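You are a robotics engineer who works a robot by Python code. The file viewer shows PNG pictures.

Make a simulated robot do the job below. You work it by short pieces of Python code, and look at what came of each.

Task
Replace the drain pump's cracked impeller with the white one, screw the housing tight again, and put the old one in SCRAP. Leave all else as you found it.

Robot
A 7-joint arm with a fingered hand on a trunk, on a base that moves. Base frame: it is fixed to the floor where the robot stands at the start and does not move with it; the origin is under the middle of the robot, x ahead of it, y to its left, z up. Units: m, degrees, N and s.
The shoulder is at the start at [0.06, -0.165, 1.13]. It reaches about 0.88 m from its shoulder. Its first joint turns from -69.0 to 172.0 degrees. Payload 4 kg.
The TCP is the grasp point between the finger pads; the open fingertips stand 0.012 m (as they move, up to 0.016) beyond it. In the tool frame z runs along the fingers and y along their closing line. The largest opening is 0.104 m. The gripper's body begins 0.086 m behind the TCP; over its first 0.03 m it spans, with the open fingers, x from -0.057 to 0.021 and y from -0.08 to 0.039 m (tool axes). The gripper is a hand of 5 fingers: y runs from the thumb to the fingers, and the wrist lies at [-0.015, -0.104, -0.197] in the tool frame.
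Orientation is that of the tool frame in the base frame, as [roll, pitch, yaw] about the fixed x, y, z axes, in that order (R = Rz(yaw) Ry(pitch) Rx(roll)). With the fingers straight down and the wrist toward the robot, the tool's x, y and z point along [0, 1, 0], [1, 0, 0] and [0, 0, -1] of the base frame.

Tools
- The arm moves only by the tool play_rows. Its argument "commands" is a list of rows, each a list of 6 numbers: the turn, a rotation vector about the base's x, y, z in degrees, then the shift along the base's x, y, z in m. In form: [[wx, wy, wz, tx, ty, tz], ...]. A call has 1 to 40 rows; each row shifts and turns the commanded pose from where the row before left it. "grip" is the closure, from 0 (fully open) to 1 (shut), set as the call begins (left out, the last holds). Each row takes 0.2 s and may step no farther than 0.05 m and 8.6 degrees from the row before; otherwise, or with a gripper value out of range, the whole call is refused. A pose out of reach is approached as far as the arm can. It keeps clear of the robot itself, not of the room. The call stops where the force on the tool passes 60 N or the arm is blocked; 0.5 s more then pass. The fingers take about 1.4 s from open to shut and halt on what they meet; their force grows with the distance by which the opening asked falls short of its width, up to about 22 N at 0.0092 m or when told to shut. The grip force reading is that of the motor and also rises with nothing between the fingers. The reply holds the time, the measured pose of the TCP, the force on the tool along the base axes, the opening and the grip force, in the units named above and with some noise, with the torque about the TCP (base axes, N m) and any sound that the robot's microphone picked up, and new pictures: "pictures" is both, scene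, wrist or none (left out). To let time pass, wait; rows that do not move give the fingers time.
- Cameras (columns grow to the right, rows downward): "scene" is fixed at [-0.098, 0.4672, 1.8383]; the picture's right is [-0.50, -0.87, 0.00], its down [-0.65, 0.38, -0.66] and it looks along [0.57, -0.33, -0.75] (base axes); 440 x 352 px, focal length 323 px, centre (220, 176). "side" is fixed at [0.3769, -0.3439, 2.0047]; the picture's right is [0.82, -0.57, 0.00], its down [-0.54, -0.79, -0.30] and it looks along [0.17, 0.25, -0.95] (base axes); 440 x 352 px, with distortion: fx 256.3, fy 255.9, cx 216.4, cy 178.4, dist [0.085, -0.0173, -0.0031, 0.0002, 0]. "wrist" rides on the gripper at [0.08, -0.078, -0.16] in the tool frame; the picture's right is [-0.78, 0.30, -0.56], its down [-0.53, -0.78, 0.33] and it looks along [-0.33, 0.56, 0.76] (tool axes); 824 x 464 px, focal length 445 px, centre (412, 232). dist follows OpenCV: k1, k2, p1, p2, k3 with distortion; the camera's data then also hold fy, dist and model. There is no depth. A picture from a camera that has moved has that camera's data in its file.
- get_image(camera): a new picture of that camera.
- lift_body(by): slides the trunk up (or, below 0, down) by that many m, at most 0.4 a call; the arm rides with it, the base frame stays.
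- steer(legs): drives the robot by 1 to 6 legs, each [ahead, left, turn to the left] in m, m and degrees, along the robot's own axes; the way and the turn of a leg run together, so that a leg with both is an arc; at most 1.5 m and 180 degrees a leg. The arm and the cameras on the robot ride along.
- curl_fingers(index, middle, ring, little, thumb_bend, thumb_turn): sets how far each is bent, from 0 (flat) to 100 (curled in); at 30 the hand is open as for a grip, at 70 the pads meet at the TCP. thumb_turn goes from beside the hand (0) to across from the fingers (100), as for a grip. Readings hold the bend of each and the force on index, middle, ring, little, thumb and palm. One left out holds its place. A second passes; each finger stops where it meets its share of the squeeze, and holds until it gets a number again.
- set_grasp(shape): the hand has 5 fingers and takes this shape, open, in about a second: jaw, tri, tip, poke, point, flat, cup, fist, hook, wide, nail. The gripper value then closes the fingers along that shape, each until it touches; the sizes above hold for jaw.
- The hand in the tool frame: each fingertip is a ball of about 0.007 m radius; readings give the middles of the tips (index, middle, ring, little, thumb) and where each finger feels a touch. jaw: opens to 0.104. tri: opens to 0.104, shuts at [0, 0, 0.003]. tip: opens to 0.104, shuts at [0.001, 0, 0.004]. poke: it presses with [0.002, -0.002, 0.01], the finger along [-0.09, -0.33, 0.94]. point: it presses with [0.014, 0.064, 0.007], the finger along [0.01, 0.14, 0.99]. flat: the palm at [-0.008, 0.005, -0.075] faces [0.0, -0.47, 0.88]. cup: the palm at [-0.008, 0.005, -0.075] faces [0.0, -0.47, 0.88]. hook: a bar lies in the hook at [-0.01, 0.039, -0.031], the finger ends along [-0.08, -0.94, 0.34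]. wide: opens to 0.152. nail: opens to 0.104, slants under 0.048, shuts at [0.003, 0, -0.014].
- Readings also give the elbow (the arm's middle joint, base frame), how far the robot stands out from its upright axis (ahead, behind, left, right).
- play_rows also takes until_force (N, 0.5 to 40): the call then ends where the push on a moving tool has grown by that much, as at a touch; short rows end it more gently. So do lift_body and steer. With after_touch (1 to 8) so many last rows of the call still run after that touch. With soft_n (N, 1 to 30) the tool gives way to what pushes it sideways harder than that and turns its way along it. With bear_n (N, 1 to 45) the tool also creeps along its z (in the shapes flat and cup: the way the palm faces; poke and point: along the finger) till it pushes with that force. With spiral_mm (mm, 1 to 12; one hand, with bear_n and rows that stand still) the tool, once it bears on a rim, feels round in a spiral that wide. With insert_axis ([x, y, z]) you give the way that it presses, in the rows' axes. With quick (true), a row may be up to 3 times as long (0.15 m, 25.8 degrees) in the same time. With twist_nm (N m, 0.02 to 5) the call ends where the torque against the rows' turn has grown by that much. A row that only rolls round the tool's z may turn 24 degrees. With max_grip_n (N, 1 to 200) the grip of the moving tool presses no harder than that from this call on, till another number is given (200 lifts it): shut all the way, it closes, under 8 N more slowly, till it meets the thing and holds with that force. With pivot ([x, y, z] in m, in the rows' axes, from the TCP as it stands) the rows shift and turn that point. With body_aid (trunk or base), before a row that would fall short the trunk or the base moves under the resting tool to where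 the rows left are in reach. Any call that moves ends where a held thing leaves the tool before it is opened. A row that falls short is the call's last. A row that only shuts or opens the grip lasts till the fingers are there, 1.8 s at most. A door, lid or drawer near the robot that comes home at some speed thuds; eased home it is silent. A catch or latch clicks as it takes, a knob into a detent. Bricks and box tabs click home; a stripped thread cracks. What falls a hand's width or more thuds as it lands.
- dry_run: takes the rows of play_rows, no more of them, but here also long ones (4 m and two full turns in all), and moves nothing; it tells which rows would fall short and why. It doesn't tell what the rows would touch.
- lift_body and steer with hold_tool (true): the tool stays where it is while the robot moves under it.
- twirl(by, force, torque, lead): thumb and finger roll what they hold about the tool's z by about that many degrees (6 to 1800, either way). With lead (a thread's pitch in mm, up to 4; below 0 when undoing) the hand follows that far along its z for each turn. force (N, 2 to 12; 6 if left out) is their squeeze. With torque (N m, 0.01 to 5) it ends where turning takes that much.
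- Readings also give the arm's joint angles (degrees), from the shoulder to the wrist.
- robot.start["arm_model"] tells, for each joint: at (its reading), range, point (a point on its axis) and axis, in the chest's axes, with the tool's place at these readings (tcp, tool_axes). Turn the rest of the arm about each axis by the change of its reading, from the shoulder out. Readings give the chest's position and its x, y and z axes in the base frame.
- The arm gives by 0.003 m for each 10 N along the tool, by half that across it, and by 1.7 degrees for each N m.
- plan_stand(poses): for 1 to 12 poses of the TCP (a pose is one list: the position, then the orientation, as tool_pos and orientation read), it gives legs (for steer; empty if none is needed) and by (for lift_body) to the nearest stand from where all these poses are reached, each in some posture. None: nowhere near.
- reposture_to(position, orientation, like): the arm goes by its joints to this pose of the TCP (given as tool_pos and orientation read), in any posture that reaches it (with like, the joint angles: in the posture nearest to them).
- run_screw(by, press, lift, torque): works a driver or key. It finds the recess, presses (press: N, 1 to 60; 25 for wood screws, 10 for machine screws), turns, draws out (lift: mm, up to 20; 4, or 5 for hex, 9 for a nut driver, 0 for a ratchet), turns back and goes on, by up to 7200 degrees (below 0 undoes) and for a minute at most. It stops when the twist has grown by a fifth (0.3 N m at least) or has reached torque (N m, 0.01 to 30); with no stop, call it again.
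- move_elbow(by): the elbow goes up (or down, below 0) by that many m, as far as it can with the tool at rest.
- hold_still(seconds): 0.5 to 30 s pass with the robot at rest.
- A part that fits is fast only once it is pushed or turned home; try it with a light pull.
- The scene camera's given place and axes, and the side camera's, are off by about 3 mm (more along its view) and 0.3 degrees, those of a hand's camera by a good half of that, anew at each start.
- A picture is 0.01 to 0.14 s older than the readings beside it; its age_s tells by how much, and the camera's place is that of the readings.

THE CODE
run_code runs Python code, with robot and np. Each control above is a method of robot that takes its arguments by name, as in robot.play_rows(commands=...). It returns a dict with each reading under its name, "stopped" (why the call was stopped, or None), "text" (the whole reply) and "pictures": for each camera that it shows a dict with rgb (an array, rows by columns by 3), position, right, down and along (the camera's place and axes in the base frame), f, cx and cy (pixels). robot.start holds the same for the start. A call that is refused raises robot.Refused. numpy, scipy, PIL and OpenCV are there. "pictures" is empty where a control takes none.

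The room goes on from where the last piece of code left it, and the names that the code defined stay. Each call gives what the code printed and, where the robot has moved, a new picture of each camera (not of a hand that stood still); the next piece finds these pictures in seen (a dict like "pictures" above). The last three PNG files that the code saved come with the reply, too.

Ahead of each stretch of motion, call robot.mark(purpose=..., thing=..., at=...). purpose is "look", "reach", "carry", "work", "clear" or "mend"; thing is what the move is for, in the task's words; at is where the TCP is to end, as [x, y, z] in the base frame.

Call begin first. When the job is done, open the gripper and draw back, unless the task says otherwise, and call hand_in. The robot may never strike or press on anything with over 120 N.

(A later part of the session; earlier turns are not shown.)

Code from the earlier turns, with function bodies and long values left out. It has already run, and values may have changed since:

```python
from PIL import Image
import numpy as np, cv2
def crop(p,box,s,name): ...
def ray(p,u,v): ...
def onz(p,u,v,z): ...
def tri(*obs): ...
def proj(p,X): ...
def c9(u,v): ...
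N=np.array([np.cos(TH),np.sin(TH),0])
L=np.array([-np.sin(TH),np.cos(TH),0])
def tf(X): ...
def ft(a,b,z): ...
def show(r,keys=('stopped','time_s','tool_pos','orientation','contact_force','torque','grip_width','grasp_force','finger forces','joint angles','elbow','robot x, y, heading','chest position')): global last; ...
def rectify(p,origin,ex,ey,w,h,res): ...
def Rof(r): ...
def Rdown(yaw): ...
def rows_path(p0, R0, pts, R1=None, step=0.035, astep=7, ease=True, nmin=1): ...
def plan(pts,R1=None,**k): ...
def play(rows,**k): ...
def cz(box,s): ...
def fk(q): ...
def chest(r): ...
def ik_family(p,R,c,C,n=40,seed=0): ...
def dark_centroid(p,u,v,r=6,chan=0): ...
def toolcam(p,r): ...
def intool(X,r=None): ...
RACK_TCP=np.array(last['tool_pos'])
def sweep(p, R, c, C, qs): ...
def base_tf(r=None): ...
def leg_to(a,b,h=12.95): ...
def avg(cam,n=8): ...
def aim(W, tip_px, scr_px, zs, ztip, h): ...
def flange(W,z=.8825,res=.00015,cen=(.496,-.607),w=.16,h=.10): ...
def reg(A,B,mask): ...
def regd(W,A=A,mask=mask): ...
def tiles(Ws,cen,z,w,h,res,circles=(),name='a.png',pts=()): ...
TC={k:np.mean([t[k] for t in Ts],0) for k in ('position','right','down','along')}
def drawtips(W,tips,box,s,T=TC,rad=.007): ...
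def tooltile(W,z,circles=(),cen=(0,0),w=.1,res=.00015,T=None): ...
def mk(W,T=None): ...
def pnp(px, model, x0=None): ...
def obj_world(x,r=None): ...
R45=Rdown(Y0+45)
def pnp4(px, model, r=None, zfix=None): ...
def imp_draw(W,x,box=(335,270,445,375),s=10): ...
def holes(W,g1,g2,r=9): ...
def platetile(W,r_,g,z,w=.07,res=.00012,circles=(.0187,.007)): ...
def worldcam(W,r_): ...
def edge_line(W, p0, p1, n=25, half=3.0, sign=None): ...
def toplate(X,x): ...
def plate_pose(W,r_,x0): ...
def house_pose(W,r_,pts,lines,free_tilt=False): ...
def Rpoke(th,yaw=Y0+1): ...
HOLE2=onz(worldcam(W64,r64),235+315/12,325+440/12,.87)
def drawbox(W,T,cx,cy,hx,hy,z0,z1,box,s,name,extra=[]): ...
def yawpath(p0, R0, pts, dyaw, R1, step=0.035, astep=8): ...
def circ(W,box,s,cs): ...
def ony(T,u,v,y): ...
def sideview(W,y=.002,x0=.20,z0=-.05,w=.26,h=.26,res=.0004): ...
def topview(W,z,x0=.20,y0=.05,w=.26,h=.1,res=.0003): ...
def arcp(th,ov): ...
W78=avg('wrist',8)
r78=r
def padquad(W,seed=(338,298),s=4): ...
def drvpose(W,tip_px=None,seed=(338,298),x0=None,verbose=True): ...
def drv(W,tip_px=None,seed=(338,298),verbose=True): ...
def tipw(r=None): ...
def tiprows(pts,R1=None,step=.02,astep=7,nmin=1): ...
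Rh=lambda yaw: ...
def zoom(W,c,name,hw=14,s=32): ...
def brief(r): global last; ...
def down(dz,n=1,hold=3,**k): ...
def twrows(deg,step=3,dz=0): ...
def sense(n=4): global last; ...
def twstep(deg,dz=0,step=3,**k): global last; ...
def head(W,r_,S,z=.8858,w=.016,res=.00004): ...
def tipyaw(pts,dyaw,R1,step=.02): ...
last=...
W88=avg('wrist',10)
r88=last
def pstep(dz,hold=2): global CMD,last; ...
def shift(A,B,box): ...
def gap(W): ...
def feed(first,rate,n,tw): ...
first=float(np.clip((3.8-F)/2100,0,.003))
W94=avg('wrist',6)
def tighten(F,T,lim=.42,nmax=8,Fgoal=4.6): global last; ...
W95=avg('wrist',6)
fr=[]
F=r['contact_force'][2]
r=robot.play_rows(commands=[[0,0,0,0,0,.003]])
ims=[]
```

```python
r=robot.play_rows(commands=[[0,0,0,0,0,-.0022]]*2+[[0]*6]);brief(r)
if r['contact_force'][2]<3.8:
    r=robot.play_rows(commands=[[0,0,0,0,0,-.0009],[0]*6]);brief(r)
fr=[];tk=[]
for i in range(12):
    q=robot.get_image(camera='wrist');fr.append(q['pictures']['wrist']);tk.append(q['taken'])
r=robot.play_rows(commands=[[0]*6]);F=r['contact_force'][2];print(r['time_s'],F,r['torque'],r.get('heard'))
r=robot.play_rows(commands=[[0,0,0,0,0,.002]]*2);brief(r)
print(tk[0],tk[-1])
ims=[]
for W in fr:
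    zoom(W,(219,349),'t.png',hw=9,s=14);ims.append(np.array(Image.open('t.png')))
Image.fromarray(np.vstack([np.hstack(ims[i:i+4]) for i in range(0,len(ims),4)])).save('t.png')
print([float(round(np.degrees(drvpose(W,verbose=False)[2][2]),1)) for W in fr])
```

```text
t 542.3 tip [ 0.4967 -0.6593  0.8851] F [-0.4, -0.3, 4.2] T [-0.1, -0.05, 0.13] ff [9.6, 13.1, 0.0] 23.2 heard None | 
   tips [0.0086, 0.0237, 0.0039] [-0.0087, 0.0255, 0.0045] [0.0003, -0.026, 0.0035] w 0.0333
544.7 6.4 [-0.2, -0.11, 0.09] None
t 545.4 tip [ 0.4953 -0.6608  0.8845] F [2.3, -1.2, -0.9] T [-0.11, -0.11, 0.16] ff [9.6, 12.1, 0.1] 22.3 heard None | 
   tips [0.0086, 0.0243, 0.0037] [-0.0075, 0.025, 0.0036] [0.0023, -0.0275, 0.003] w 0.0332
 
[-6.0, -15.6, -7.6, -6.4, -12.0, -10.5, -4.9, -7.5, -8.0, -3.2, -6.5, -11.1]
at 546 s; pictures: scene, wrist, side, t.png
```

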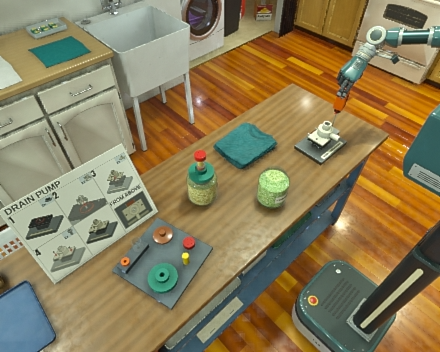

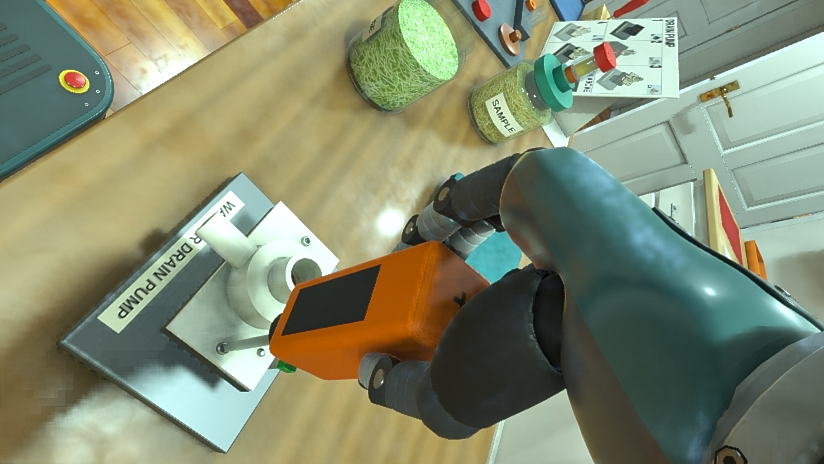

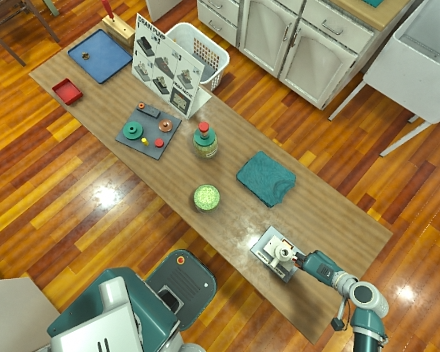

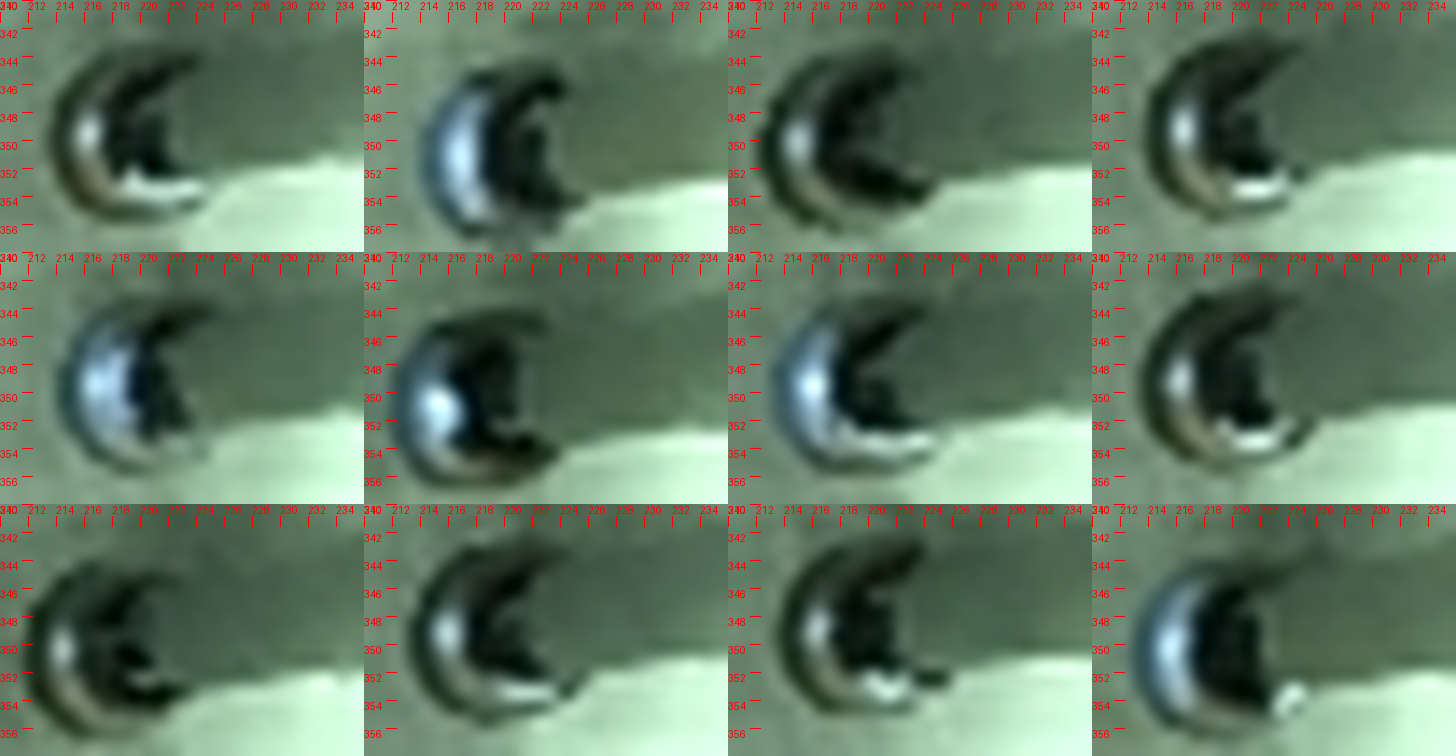

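```python
robot.mark(purpose='carry',thing='electric driver back to its rack',at=list(map(float,ft(.8415,.755,.99))))
r=robot.play_rows(commands=[[0,0,0,0,0,d] for d in (.002,.005,.008,.005)]);brief(r)
W96=avg('wrist',12);r96=r;drv(W96)
r=robot.lift_body(by=.065);brief(r)
W97=avg('wrist',12);r97=r;drv(W97)
def fl2(W,r_): 
    return flange(worldcam(W,r_),z=.8825,res=.0002,w=.17,h=.10)
Image.fromarray(np.vstack([np.hstack([fl2(W88,r88),fl2(W96,r96)]),np.hstack([fl2(W97,r97),fl2(W78,r78)])])).save('a.png')
```

```text
t 546.9 tip [ 0.494  -0.6593  0.9036] F [0.5, 0.3, -3.4] T [-0.01, -0.03, 0.0] ff [10.2, 10.8, 0.1] 21.1 heard None | 
   tips [0.0086, 0.0243, 0.0037] [-0.0083, 0.0247, 0.0044] [0.0037, -0.0269, 0.0023] w 0.0323
rot [ 1.1 11.7 -1.3] pinch [-0.0007  0.0024  0.0069] tip [ 0.0369 -0.0014  0.189 ] tip px [221.2 342.5] res 0.43
t 548.3 tip [ 0.4951 -0.6589  0.9678] F [-0.4, -0.2, -3.7] T [0.01, -0.02, 0.0] ff [10.3, 10.8, 0.0] 21.2 heard None | 
   tips [0.0086, 0.0243, 0.0037] [-0.0083, 0.0247, 0.0044] [0.0037, -0.0269, 0.0023] w 0.0323
rot [ 1.1 11.9 -1.4] pinch [-0.0006  0.0023  0.0065] tip [ 0.0377 -0.0016  0.1885] tip px [220.2 342. ] res 0.39
at 548 s; pictures: scene, wrist, side, a.png
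```

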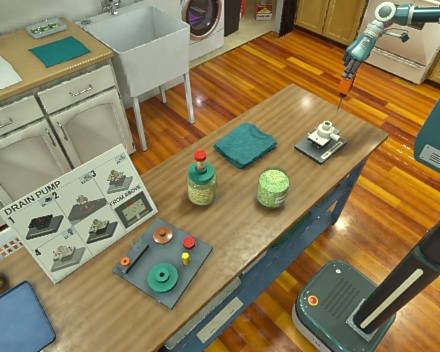

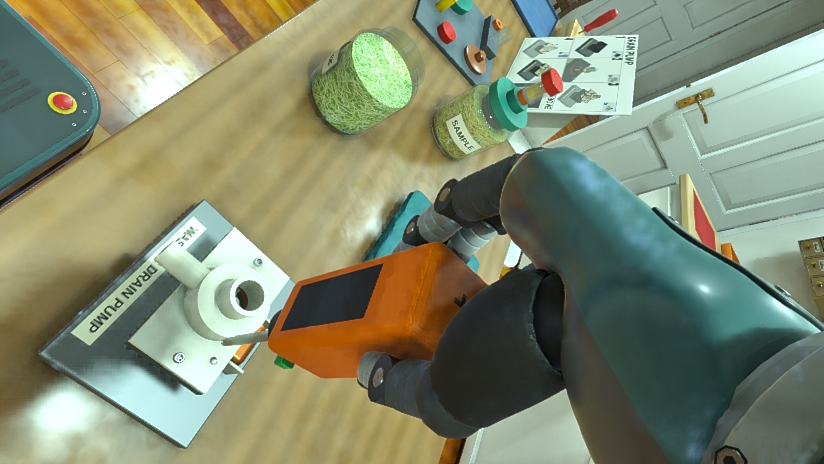

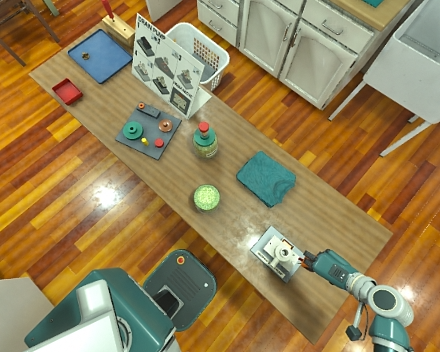

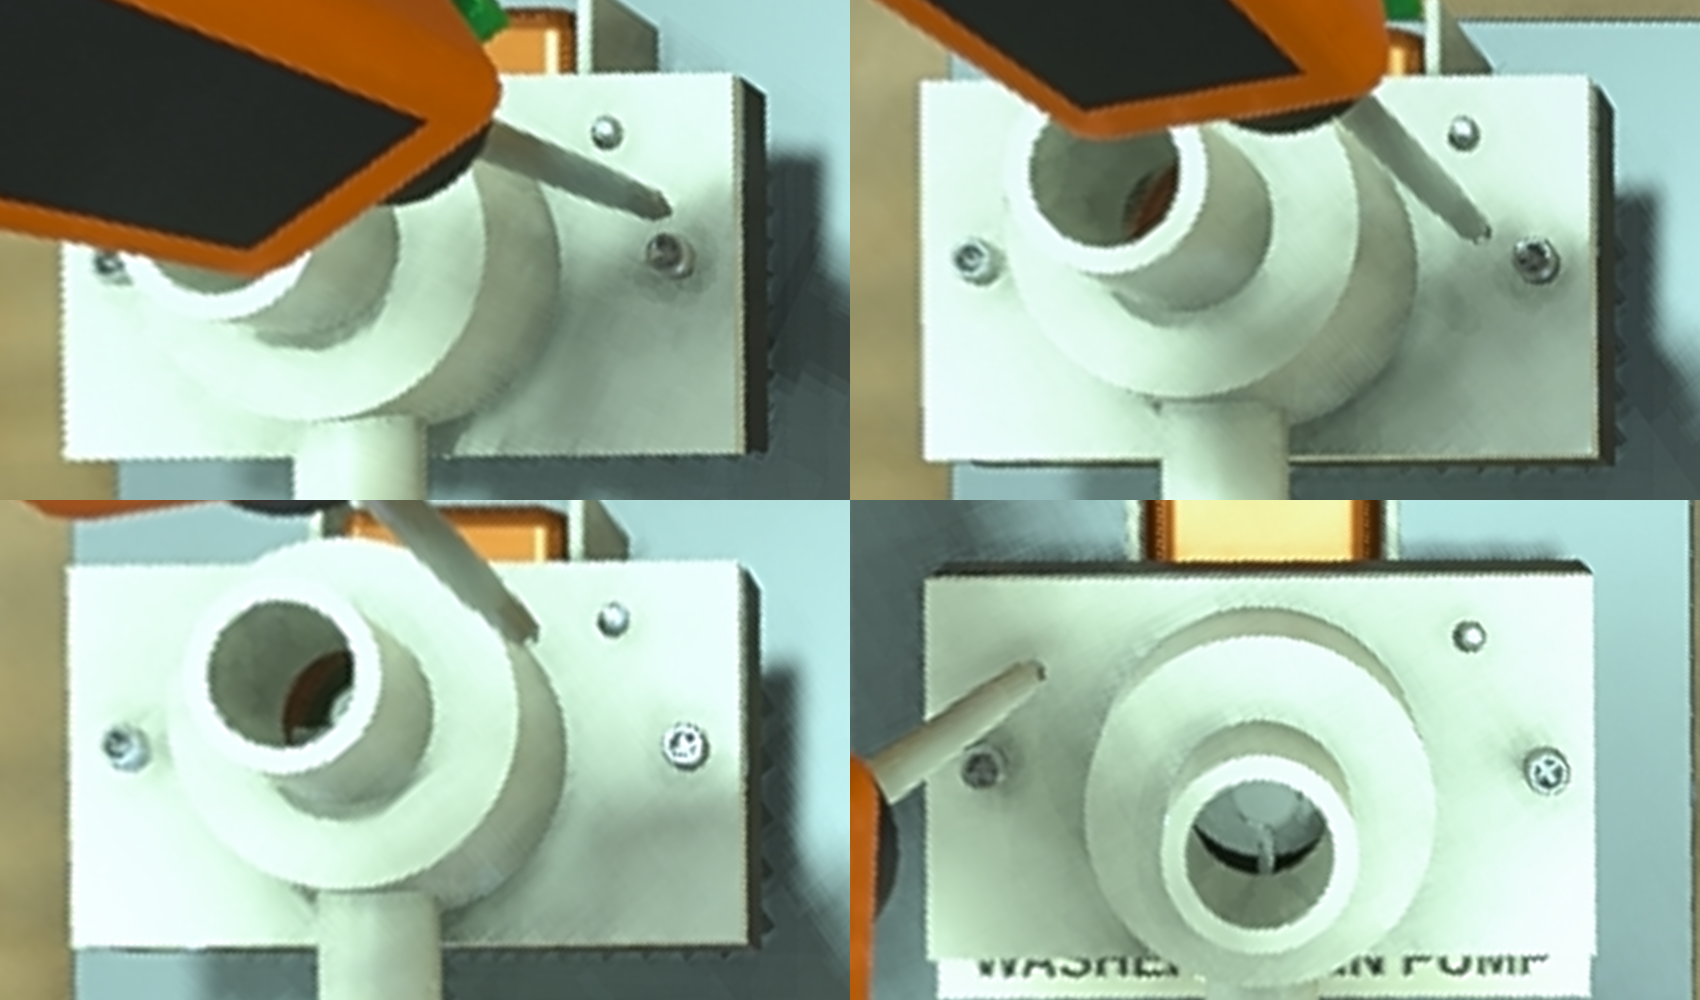

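```python
RIN,_=drv(W97,(220.5,342.0));TIP=onz(TC,220.5,342.0,.183)
g=ft(.495,-.60,.99)
rows=tiprows([ft(.495,-.65,.987),g],Rh(1.7),step=.03,astep=8)
d=robot.dry_run(commands=rows)['text'];print(len(rows),d[:100])
if d.startswith('every'):
    r=play(rows);print(tf(tipw()))
    W98=avg('wrist',6);r98=r;drv(W98)
    Image.fromarray(fl2(W98,r98)).save('a.png')
    print(leg_to(.045,.93), r['stands out'])
```

```text
rot [ 1.  11.8 -1.4] pinch [-0.0005  0.0022  0.0064] tip [ 0.0376 -0.0015  0.1884] tip px [220.5 342. ] res 0.37
15 every row is in reach
fingertips at the last pose, as now bent (base frame): [[0.637, -0.462, 1.172]
stopped None
time_s 551.5
tool_pos [0.6149, -0.4747, 1.1769]
orientation [179.1, 11.5, 103.5]
contact_force [-0.7, 0.1, -3.6]
torque [-0.01, 0.01, 0.0]
grip_width 0.0323
grasp_force 22.1
finger forces [10.5, 10.5, 0.0, 0.1, 20.9, 0.1]
joint angles [112.7, 66.7, -119.3, 129.2, 51.2, -71.1, 67.3]
elbow [0.3923, -0.7675, 1.4385]
robot x, y, heading [0.082, -0.3584, 13.6]
chest position [0.0899, -0.3617, 1.3886]
* touch [[0.0076, 0.0199, 0.0038], [-0.0086, 0.0199, 0.004], None, None, [0.002, -0.0225, 0.0037]]
* joints allow a turn about the tool's z of [110.0, -220.0]
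table frame [ 0.4929 -0.6004  1.1769]
[ 0.4931 -0.5995  0.9899]
rot [ 1.6 11.4 -3.6] pinch [-0.0019  0.0032  0.0087] tip [ 0.0345 -0.0029  0.191 ] tip px [222.4 346.2] res 0.67
[0.05276324524862087, 1.2973822928990832, -0.6500000000000004] [0.548, 0.24, 0.24, 0.548]
at 552 s; pictures: scene, wrist, side, a.png
```

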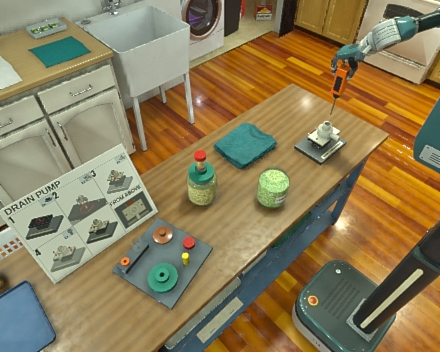

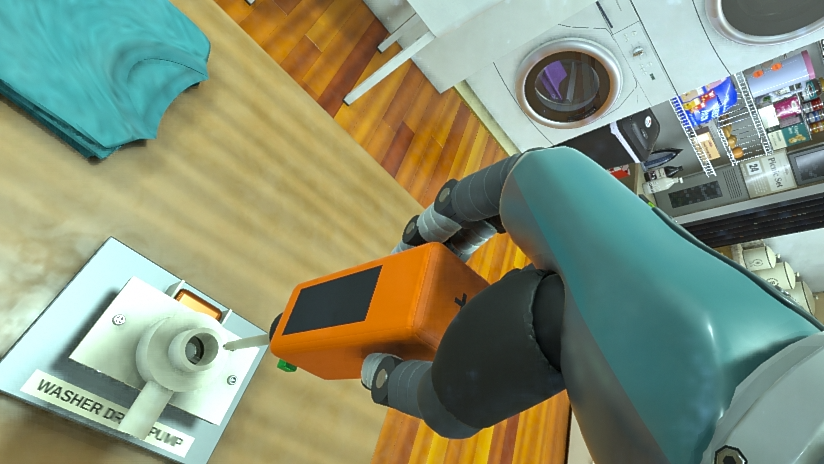

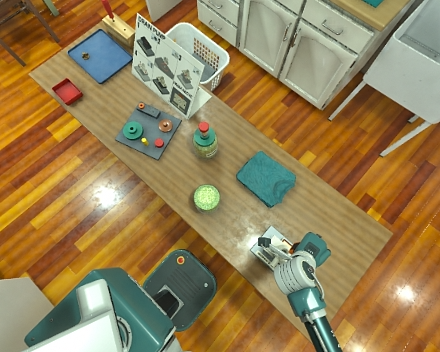

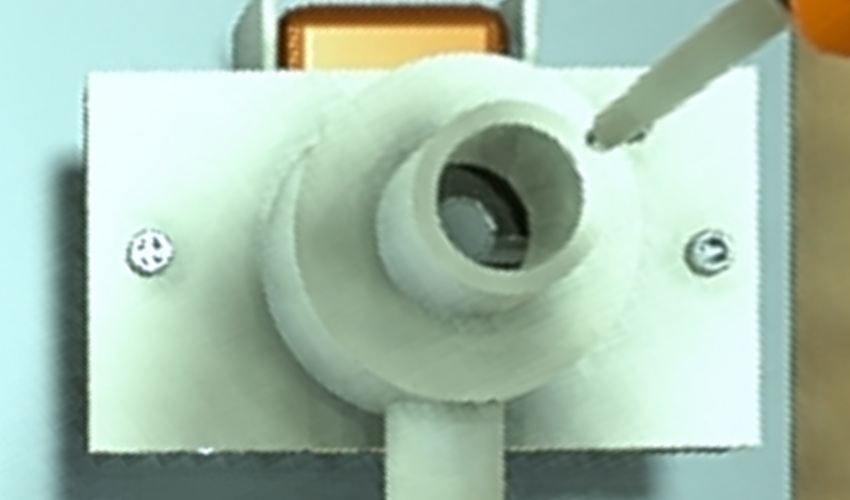

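```python
r=robot.steer(legs=[leg_to(.045,.93)]);show(r);print(base_tf())
W99=avg('wrist',6);r99=r;RIN,tp=drv(W99);zoom(W99,(222,346),'a.png')
print(tf(HOLE2),tf(RACK_TCP))
```

```text
stopped None
time_s 558.2
tool_pos [0.3589, 0.8146, 1.1776]
orientation [179.1, 11.6, 103.5]
contact_force [-0.3, -0.8, -3.3]
torque [0.02, -0.01, 0.02]
grip_width 0.033
grasp_force 22.0
finger forces [11.1, 10.3, 0.1, 0.0, 21.4, 0.0]
joint angles [112.7, 66.8, -119.3, 129.2, 51.2, -71.0, 67.1]
elbow [0.1363, 0.5197, 1.4388]
robot x, y, heading [-0.1681, 0.9335, 13.4]
chest position [-0.1655, 0.9288, 1.3896]
* touch [[0.0087, 0.0199, 0.0039], [-0.0082, 0.0194, 0.0045], None, None, [0.0027, -0.0215, 0.0024]]
table frame [0.5323 0.7135 1.1776]
(np.float64(0.04537343122306013), np.float64(0.9474286842496623), 13.4)
rot [ 0.7 12.6 -1.9] pinch [-0.0012  0.0033  0.0093] tip [0.0394 0.0003 0.1908] tip px [218.7 339.1] res 0.7
[0.8415 0.755  0.87  ] [0.8386 0.7589 0.9929]
at 558 s; pictures: scene, wrist, side, a.png
```

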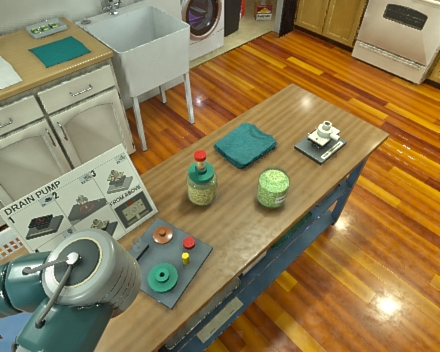

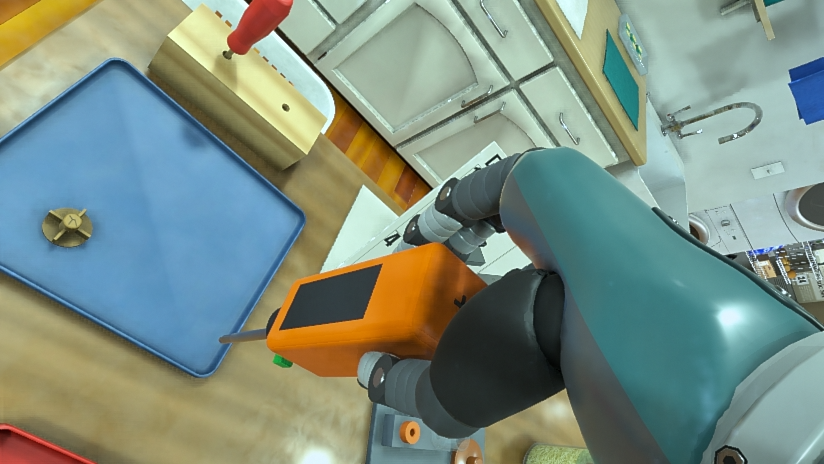

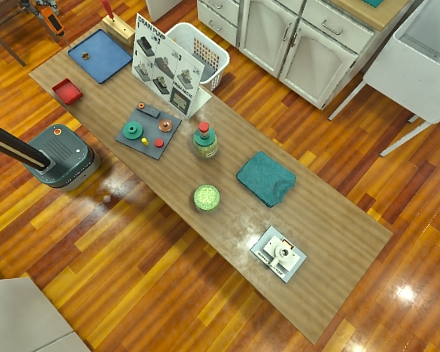

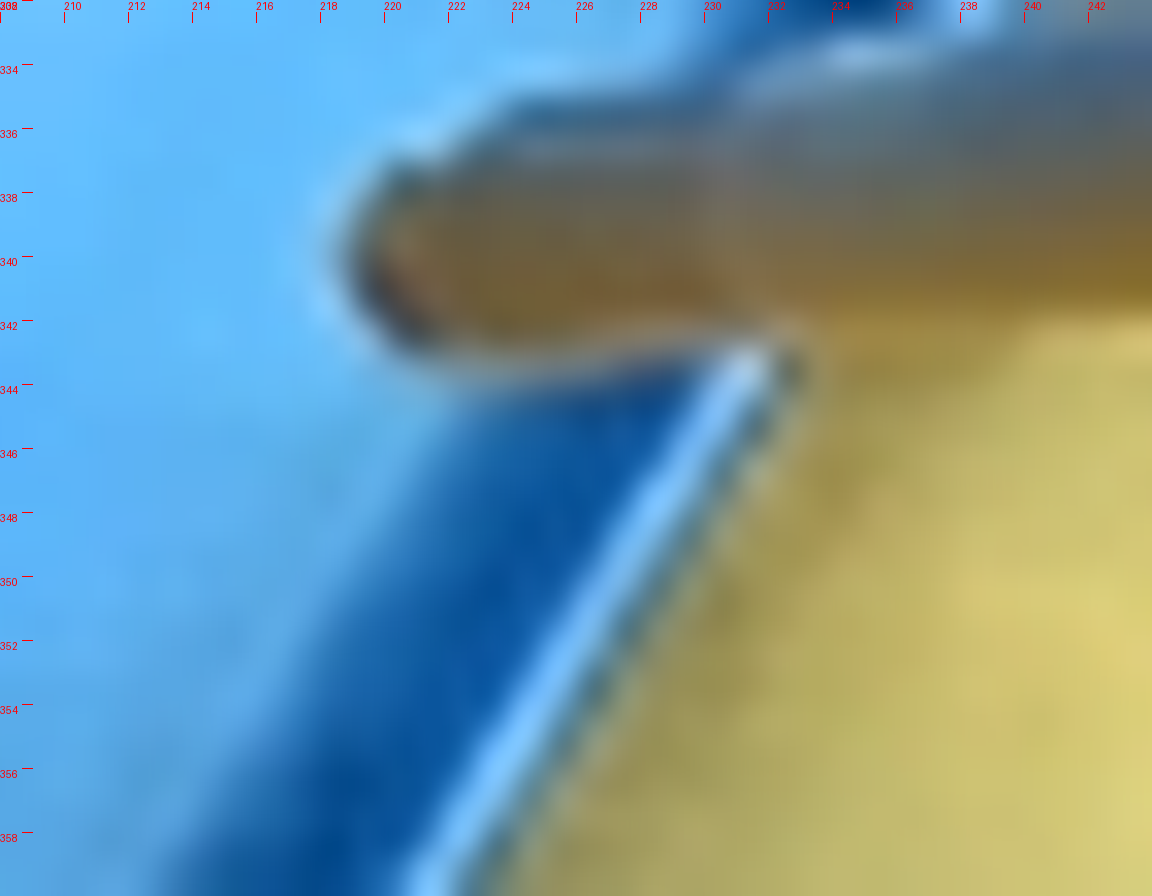

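```python
TIP=onz(TC,219.5,339.8,.183)
hw=onz(worldcam(W99,r99),286,107,.87);print(tf(hw))
g=ft(.8405,.755,.98)
rows=tiprows([g],Rh(1.7),step=.035)
d=robot.dry_run(commands=rows)['text'];print(len(rows),d[:200])
if d.startswith('every'):
    r=play(rows)
    r=robot.lift_body(by=-.095);show(r);print(tf(tipw()))
    W100=avg('wrist',8);r100=r;drv(W100);zoom(W100,(216,342),'a.png',hw=18,s=24)
```

```text
[0.8419 0.756  0.87  ]
11 every row is in reach
fingertips at the last pose, as now bent (base frame): [[0.67, 0.937, 1.162], [0.675, 0.922, 1.165], [0.645, 0.914, 1.237], [0.647, 0.903, 1.244], [0.622, 0.921, 1.163]]
stopped None
time_s 560.8
tool_pos [0.649, 0.9272, 1.1674]
orientation [179.3, 12.5, 102.9]
contact_force [-0.8, -0.3, -3.3]
torque [-0.02, 0.01, -0.02]
grip_width 0.033
grasp_force 22.0
finger forces [11.2, 10.0, 0.0, 0.0, 21.1, 0.0]
joint angles [95.4, 21.1, -110.3, 46.3, 75.5, -52.0, 32.4]
elbow [0.2667, 0.7587, 1.4107]
robot x, y, heading [-0.1681, 0.9335, 13.4]
chest position [-0.163, 0.932, 1.3888]
* touch [[0.0085, 0.0204, 0.0044], [-0.0088, 0.0195, 0.0043], None, None, [0.0028, -0.0221, 0.0038]]
* joints allow a turn about the tool's z of [50.0, -30.0]
table frame [0.8403 0.7582 1.1674]
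stopped None
time_s 562.5
tool_pos [0.6502, 0.9257, 1.074]
orientation [179.2, 12.7, 102.7]
contact_force [-0.1, 0.8, -3.4]
torque [0.03, 0.02, -0.04]
grip_width 0.033
grasp_force 22.0
finger forces [11.1, 10.7, 0.0, 0.0, 21.8, 0.1]
joint angles [95.6, 21.0, -110.8, 46.2, 75.9, -51.7, 32.4]
elbow [0.2662, 0.7621, 1.3193]
robot x, y, heading [-0.1681, 0.9335, 13.4]
chest position [-0.1636, 0.9321, 1.2947]
* touch [[0.0076, 0.0198, 0.0039], [-0.0083, 0.0202, 0.0043], None, None, [0.0033, -0.0221, 0.0033]]
table frame [0.8411 0.7564 1.074 ]
[0.842  0.7548 0.8868]
rot [ 0.8 12.9 -1.3] pinch [-0.0009  0.0034  0.0091] tip [0.0406 0.0003 0.1904] tip px [217.3 338.2] res 0.71
at 563 s; pictures: scene, wrist, side, a.png
```

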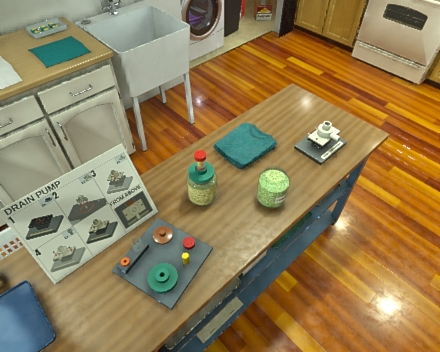

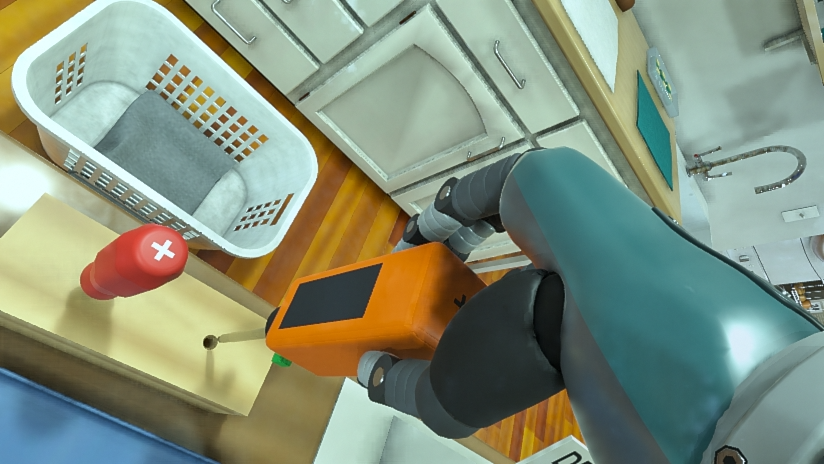

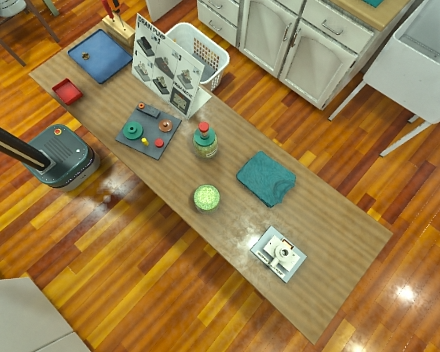

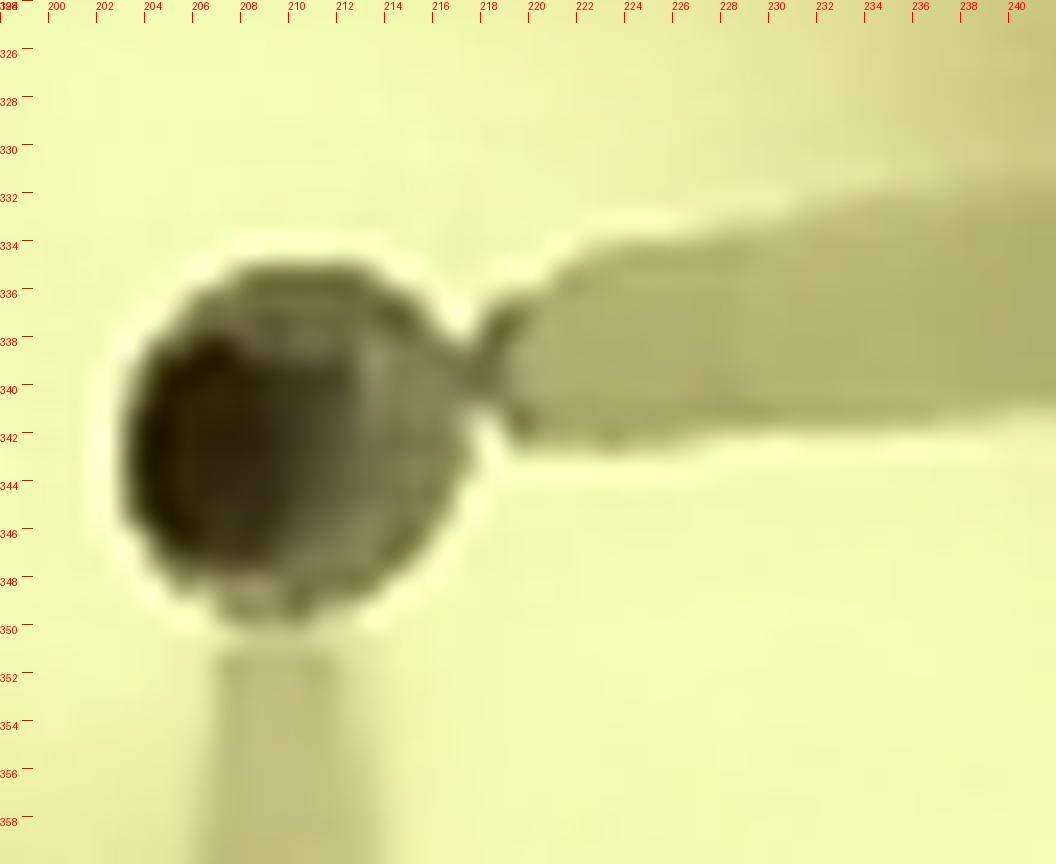

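```python
TIP=onz(TC,218.6,339.3,.183)
hw=onz(worldcam(W100,r100),210.4,342.4,.87)
dxy=hw-tipw();print(np.round([dxy@N,dxy@L,dxy[2]],4));dxy[2]=0
rows=[list(map(float,np.r_[0,0,0,dxy*.6+[0,0,-.004]])),list(map(float,np.r_[0,0,0,dxy*.4+[0,0,-.005]]))]+[[0,0,0,0,0,-.004]]*4+[[0,0,0,0,0,-.005]]*10+[[0,0,0,0,0,-.003]]*4
print(robot.dry_run(commands=rows)['text'][:100])
r=robot.play_rows(commands=rows,until_force=5);brief(r);print(tf(np.array(r['tool_pos'])))
```

```text
[-0.0006 -0.0017 -0.0166]
every row is in reach
fingertips at the last pose, as now bent (base frame): [[0.67, 0.936, 0.98], [
t 567.0 tip [0.841  0.7541 0.8067] F [0.0, -0.4, -1.6] T [0.03, -0.04, -0.01] ff [11.2, 10.9, 0.0] 22.1 heard None | stopped in row 20: the force on the tool changed by as much as was asked; the commanded po
   tips [0.0086, 0.0243, 0.0037] [-0.0077, 0.0254, 0.0038] [0.0026, -0.0257, 0.0033] w 0.033
[0.8401 0.755  0.9941]
at 567 s; pictures: scene, wrist, side
```

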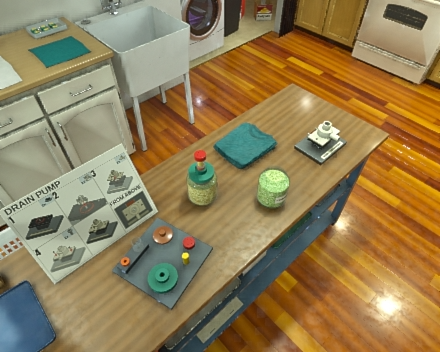

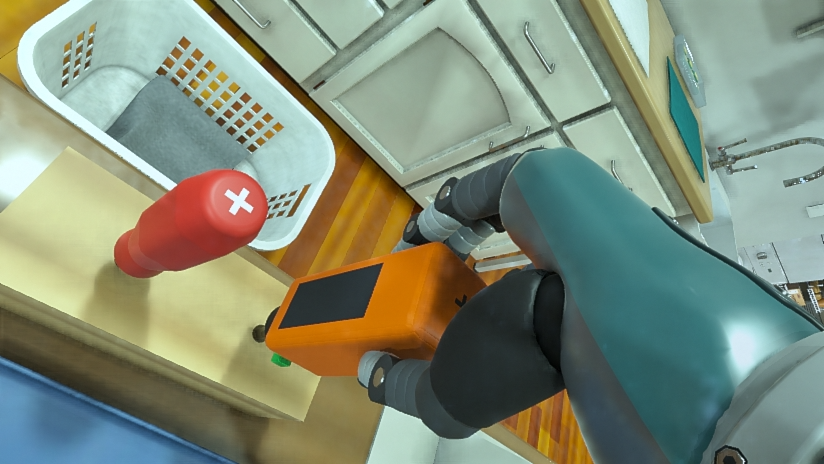

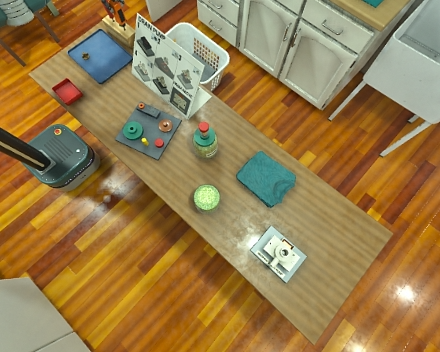

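```python
p0=np.array(last['tool_pos'])
robot.mark(purpose='clear',thing='electric driver in its rack',at=list(map(float,p0+[0,0,.075])))
r=play([[0]*6],grip=.35)
r=play(plan([p0+[0,0,.075]],None,step=.025))
W101=avg('wrist',4);r101=r
imp=onz(worldcam(W99,r99),67.5,229,.808);print(tf(imp))
print(R45.as_euler('xyz',degrees=True))
rows=plan([ft(.72,.80,1.06),ft(.60,.839,.93),ft(.60,.839,.853)],R45)
print(robot.dry_run(commands=rows)['text'][:100])
p=ft(.60,.839,.853)
more=rows_path(p,R45,[ft(.60,.839,.825)],None,ease=False)+rows_path(ft(.60,.839,.825),R45,[ft(.60,.839,.89),ft(.39,.714,.89),ft(.39,.714,.825)],None,ease=False)
print(len(rows+more),robot.dry_run(commands=rows+more)['text'][:400])
```

```text
stopped None
time_s 569.4
tool_pos [0.6482, 0.9235, 0.9936]
orientation [179.2, 12.7, 102.7]
contact_force [-0.2, 0.3, -0.3]
torque [-0.01, 0.01, -0.02]
grip_width 0.0673
grasp_force 0.0
finger forces [0.1, 0.0, 0.0, 0.0, 0.0, 0.1]
joint angles [87.5, 19.7, -110.2, 42.5, 71.1, -45.9, 35.0]
elbow [0.2694, 0.7644, 1.2744]
robot x, y, heading [-0.1681, 0.9335, 13.4]
chest position [-0.1641, 0.932, 1.2947]
* mean force [0.04, 0.0, 0.25]
* joints allow a turn about the tool's z of [40.0, -30.0]
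table frame [0.8387 0.7547 0.9936]
stopped None
time_s 570.8
tool_pos [0.6506, 0.9242, 1.0685]
orientation [179.2, 12.7, 102.7]
contact_force [-0.3, -0.7, -0.6]
torque [0.0, -0.03, 0.01]
grip_width 0.0673
grasp_force 0.0
finger forces [0.0, 0.0, 0.0, 0.0, 0.0, 0.0]
joint angles [93.6, 21.7, -106.6, 46.1, 72.5, -52.9, 31.8]
elbow [0.2654, 0.757, 1.3091]
robot x, y, heading [-0.1681, 0.9335, 13.4]
chest position [-0.1641, 0.932, 1.2947]
* joints allow a turn about the tool's z of [50.0, -30.0]
table frame [0.8412 0.7549 1.0685]
[0.5977 0.8356 0.808 ]
[180.     0.   147.95]
every row is in reach
fingertips at the last pose, as now bent (base frame): [[0.41, 0.99, 0.85], [0
24 every row is in reach
fingertips at the last pose, as now bent (base frame): [[0.234, 0.821, 0.822], [0.249, 0.813, 0.822], [0.237, 0.764, 0.881], [0.246, 0.757, 0.888], [0.197, 0.747, 0.823]]
at 571 s; pictures: scene, wrist, side
```

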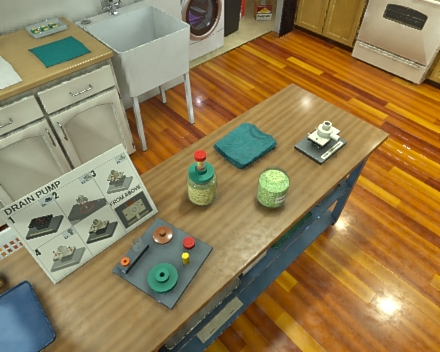

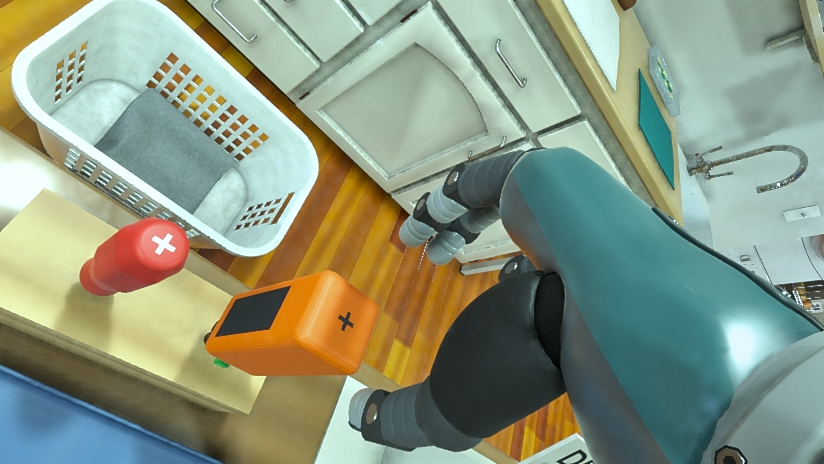

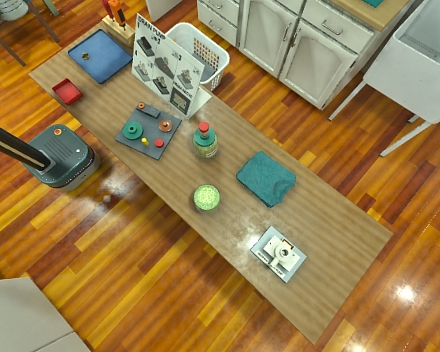

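```python
pi_=ft(.599,.838,.825)
robot.mark(purpose='reach',thing='old cracked impeller',at=list(map(float,pi_)))
r=robot.set_grasp(shape='tip');last=r
rows=plan([ft(.71,.79,1.068),ft(.599,.838,.94),pi_+[0,0,.028]],R45)
d=robot.dry_run(commands=rows)['text'];print(d[:60])
if d.startswith('every'):
    r=play(rows,grip=.64)
    W102=avg('wrist',6);r102=r
    zt=np.array(r['tool_pos'])[2]-.825+.0165
    print(zt,r['fingertips'])
    Image.fromarray(np.hstack([tooltile(W102,zt,(.022,),(-.0005,-.0007)),tooltile(W102,zt-.0235,(.006,),(-.0005,-.0007))])).save('a.png')
```

```text
every row is in reach
fingertips at the last pose, as now be
stopped None
time_s 575.0
tool_pos [0.3956, 0.9522, 0.8548]
orientation [179.8, 0.1, 147.8]
contact_force [0.8, 0.8, -0.4]
torque [-0.02, 0.01, -0.03]
grip_width 0.0362
grasp_force 0.1
finger forces [0.0, 0.0, 0.1, 0.0, 0.1, 0.1]
joint angles [82.8, 42.9, -122.6, 91.7, 63.2, -16.9, 24.9]
elbow [0.2259, 0.6316, 1.25]
robot x, y, heading [-0.1681, 0.9335, 13.4]
chest position [-0.1655, 0.9306, 1.2919]
* joints allow a turn about the tool's z of [180.0, 0.0]
table frame [0.5989 0.8393 0.8548]
0.04630000000000005 [[0.0011, 0.0259, 0.0044], [-0.0098, -0.0043, -0.0473], [-0.0254, -0.0073, -0.0544], [-0.0359, -0.0074, -0.0618], [-0.0004, -0.0264, 0.0031]]
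at 575 s; pictures: scene, wrist, side, a.png
```

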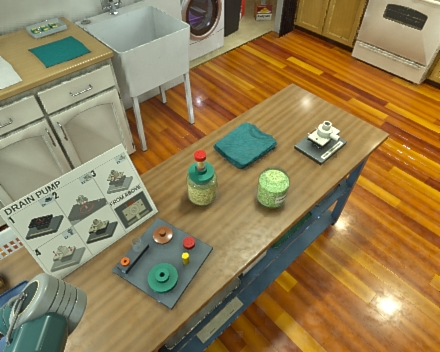

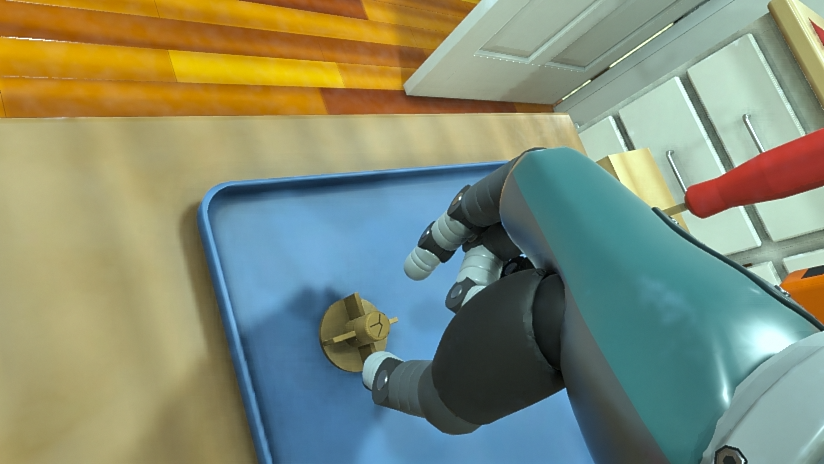

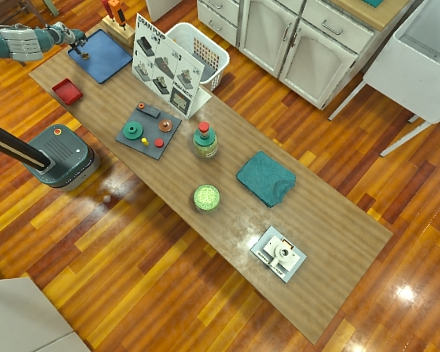

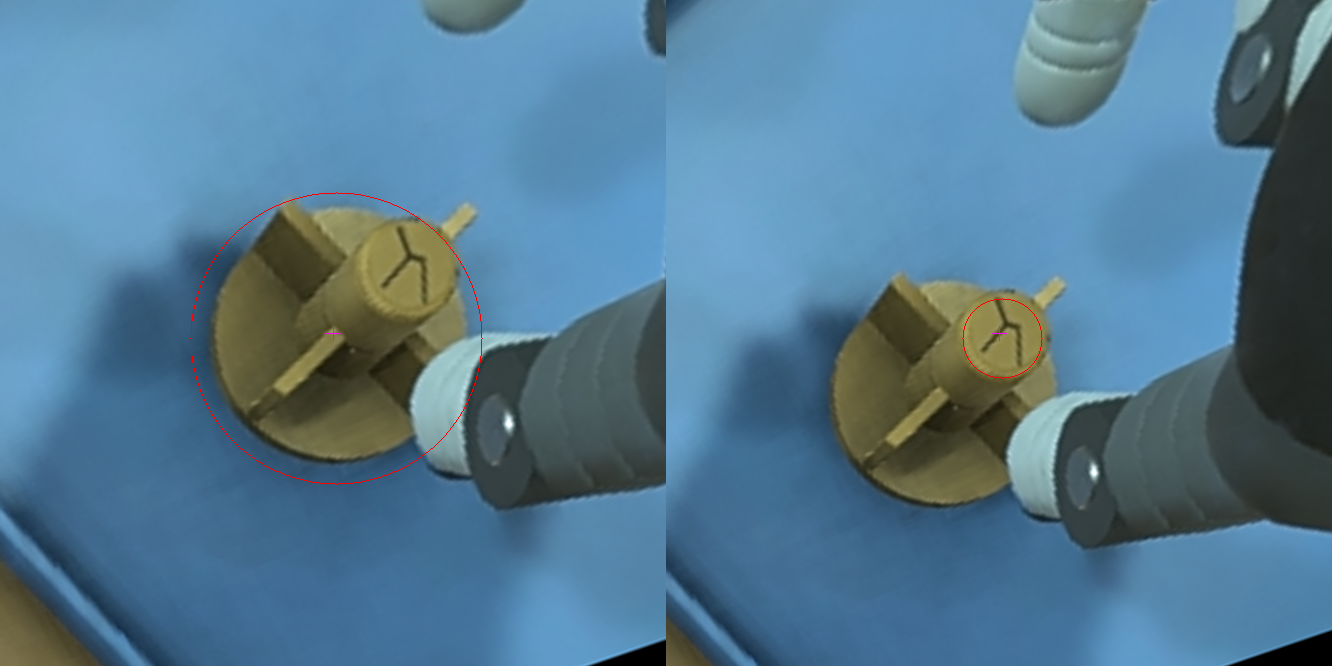

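```python
p0=np.array(last['tool_pos'])
g=p0+Rof(last).apply([-.0004,.0005,0]);g[2]=.8255
r=play(plan([g],R45,step=.012),until_force=4)
r=play([[0]*6],grip=1.0)
print(r['touch'] if 'touch' in r else None)
if r['grasp_force']>15 and r['grip_width']>.003:
    pbin=ft(.39,.714,.825)
    robot.mark(purpose='carry',thing='old cracked impeller to SCRAP',at=list(map(float,pbin)))
    p0=np.array(last['tool_pos'])
    rows=plan([p0+[0,0,.06],ft(.47,.76,.895),ft(.39,.714,.885)],R45,step=.03)
    d=robot.dry_run(commands=rows)['text'];print(d[:60])
    r=play(rows)
    W103=avg('wrist',6);r103=r
    Wc=worldcam(W103,r103)
    f=rectify(Wc,ft(.49,.814,.835),-L,-N,.2,.2,.0003);Image.fromarray(f).save('a.png')
```

```text
stopped None
time_s 576.7
tool_pos [0.3963, 0.9527, 0.8239]
orientation [179.9, -0.1, 148.1]
contact_force [-0.3, -1.0, 0.2]
torque [0.01, -0.02, 0.01]
grip_width 0.0362
grasp_force 0.1
finger forces [0.1, 0.1, 0.0, 0.0, 0.0, 0.1]
joint angles [79.2, 40.8, -122.7, 87.2, 63.2, -14.0, 23.7]
elbow [0.2317, 0.6456, 1.2309]
robot x, y, heading [-0.1681, 0.9335, 13.4]
chest position [-0.1655, 0.9306, 1.2919]
* joints allow a turn about the tool's z of [200.0, 0.0]
table frame [0.5997 0.8397 0.8239]
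stopped None
time_s 578.6
tool_pos [0.3964, 0.9525, 0.8241]
orientation [179.9, -0.1, 148.1]
contact_force [0.5, 0.3, 1.2]
torque [-0.04, -0.01, -0.02]
grip_width 0.0102
grasp_force 22.6
finger forces [20.1, 0.0, 0.0, 0.1, 20.2, 0.1]
joint angles [79.2, 40.8, -122.7, 87.2, 63.1, -14.1, 23.8]
elbow [0.2288, 0.6418, 1.2344]
robot x, y, heading [-0.1681, 0.9335, 13.4]
chest position [-0.1656, 0.9306, 1.2919]
* mean force [0.14, -0.15, -0.03]
* touch [[0.0013, 0.0101, 0.0035], None, None, None, [0.0018, -0.0038, 0.0035]]
* joints allow a turn about the tool's z of [200.0, 0.0]
table frame [0.5998 0.8394 0.8241]
[[0.0013, 0.0101, 0.0035], None, None, None, [0.0018, -0.0038, 0.0035]]
every row is in reach
fingertips at the last pose, as now be
stopped None
time_s 582.1
tool_pos [0.2183, 0.7816, 0.8855]
orientation [179.9, -0.1, 148.3]
contact_force [0.2, -0.2, 0.7]
torque [0.0, -0.01, -0.03]
grip_width 0.0101
grasp_force 21.8
finger forces [19.7, 0.0, 0.1, 0.0, 19.7, 0.0]
joint angles [82.7, 85.7, -128.1, 125.4, 48.8, -18.3, 13.8]
elbow [0.0427, 0.4664, 1.2771]
robot x, y, heading [-0.1681, 0.9335, 13.4]
chest position [-0.1659, 0.9295, 1.2935]
* touch [[0.0013, 0.0095, 0.0031], None, None, None, [0.0024, -0.0042, 0.0033]]
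* joints allow a turn about the tool's z of [0.0, 0.0]
table frame [0.3879 0.7128 0.8855]
at 582 s; pictures: scene, wrist, side, a.png
```

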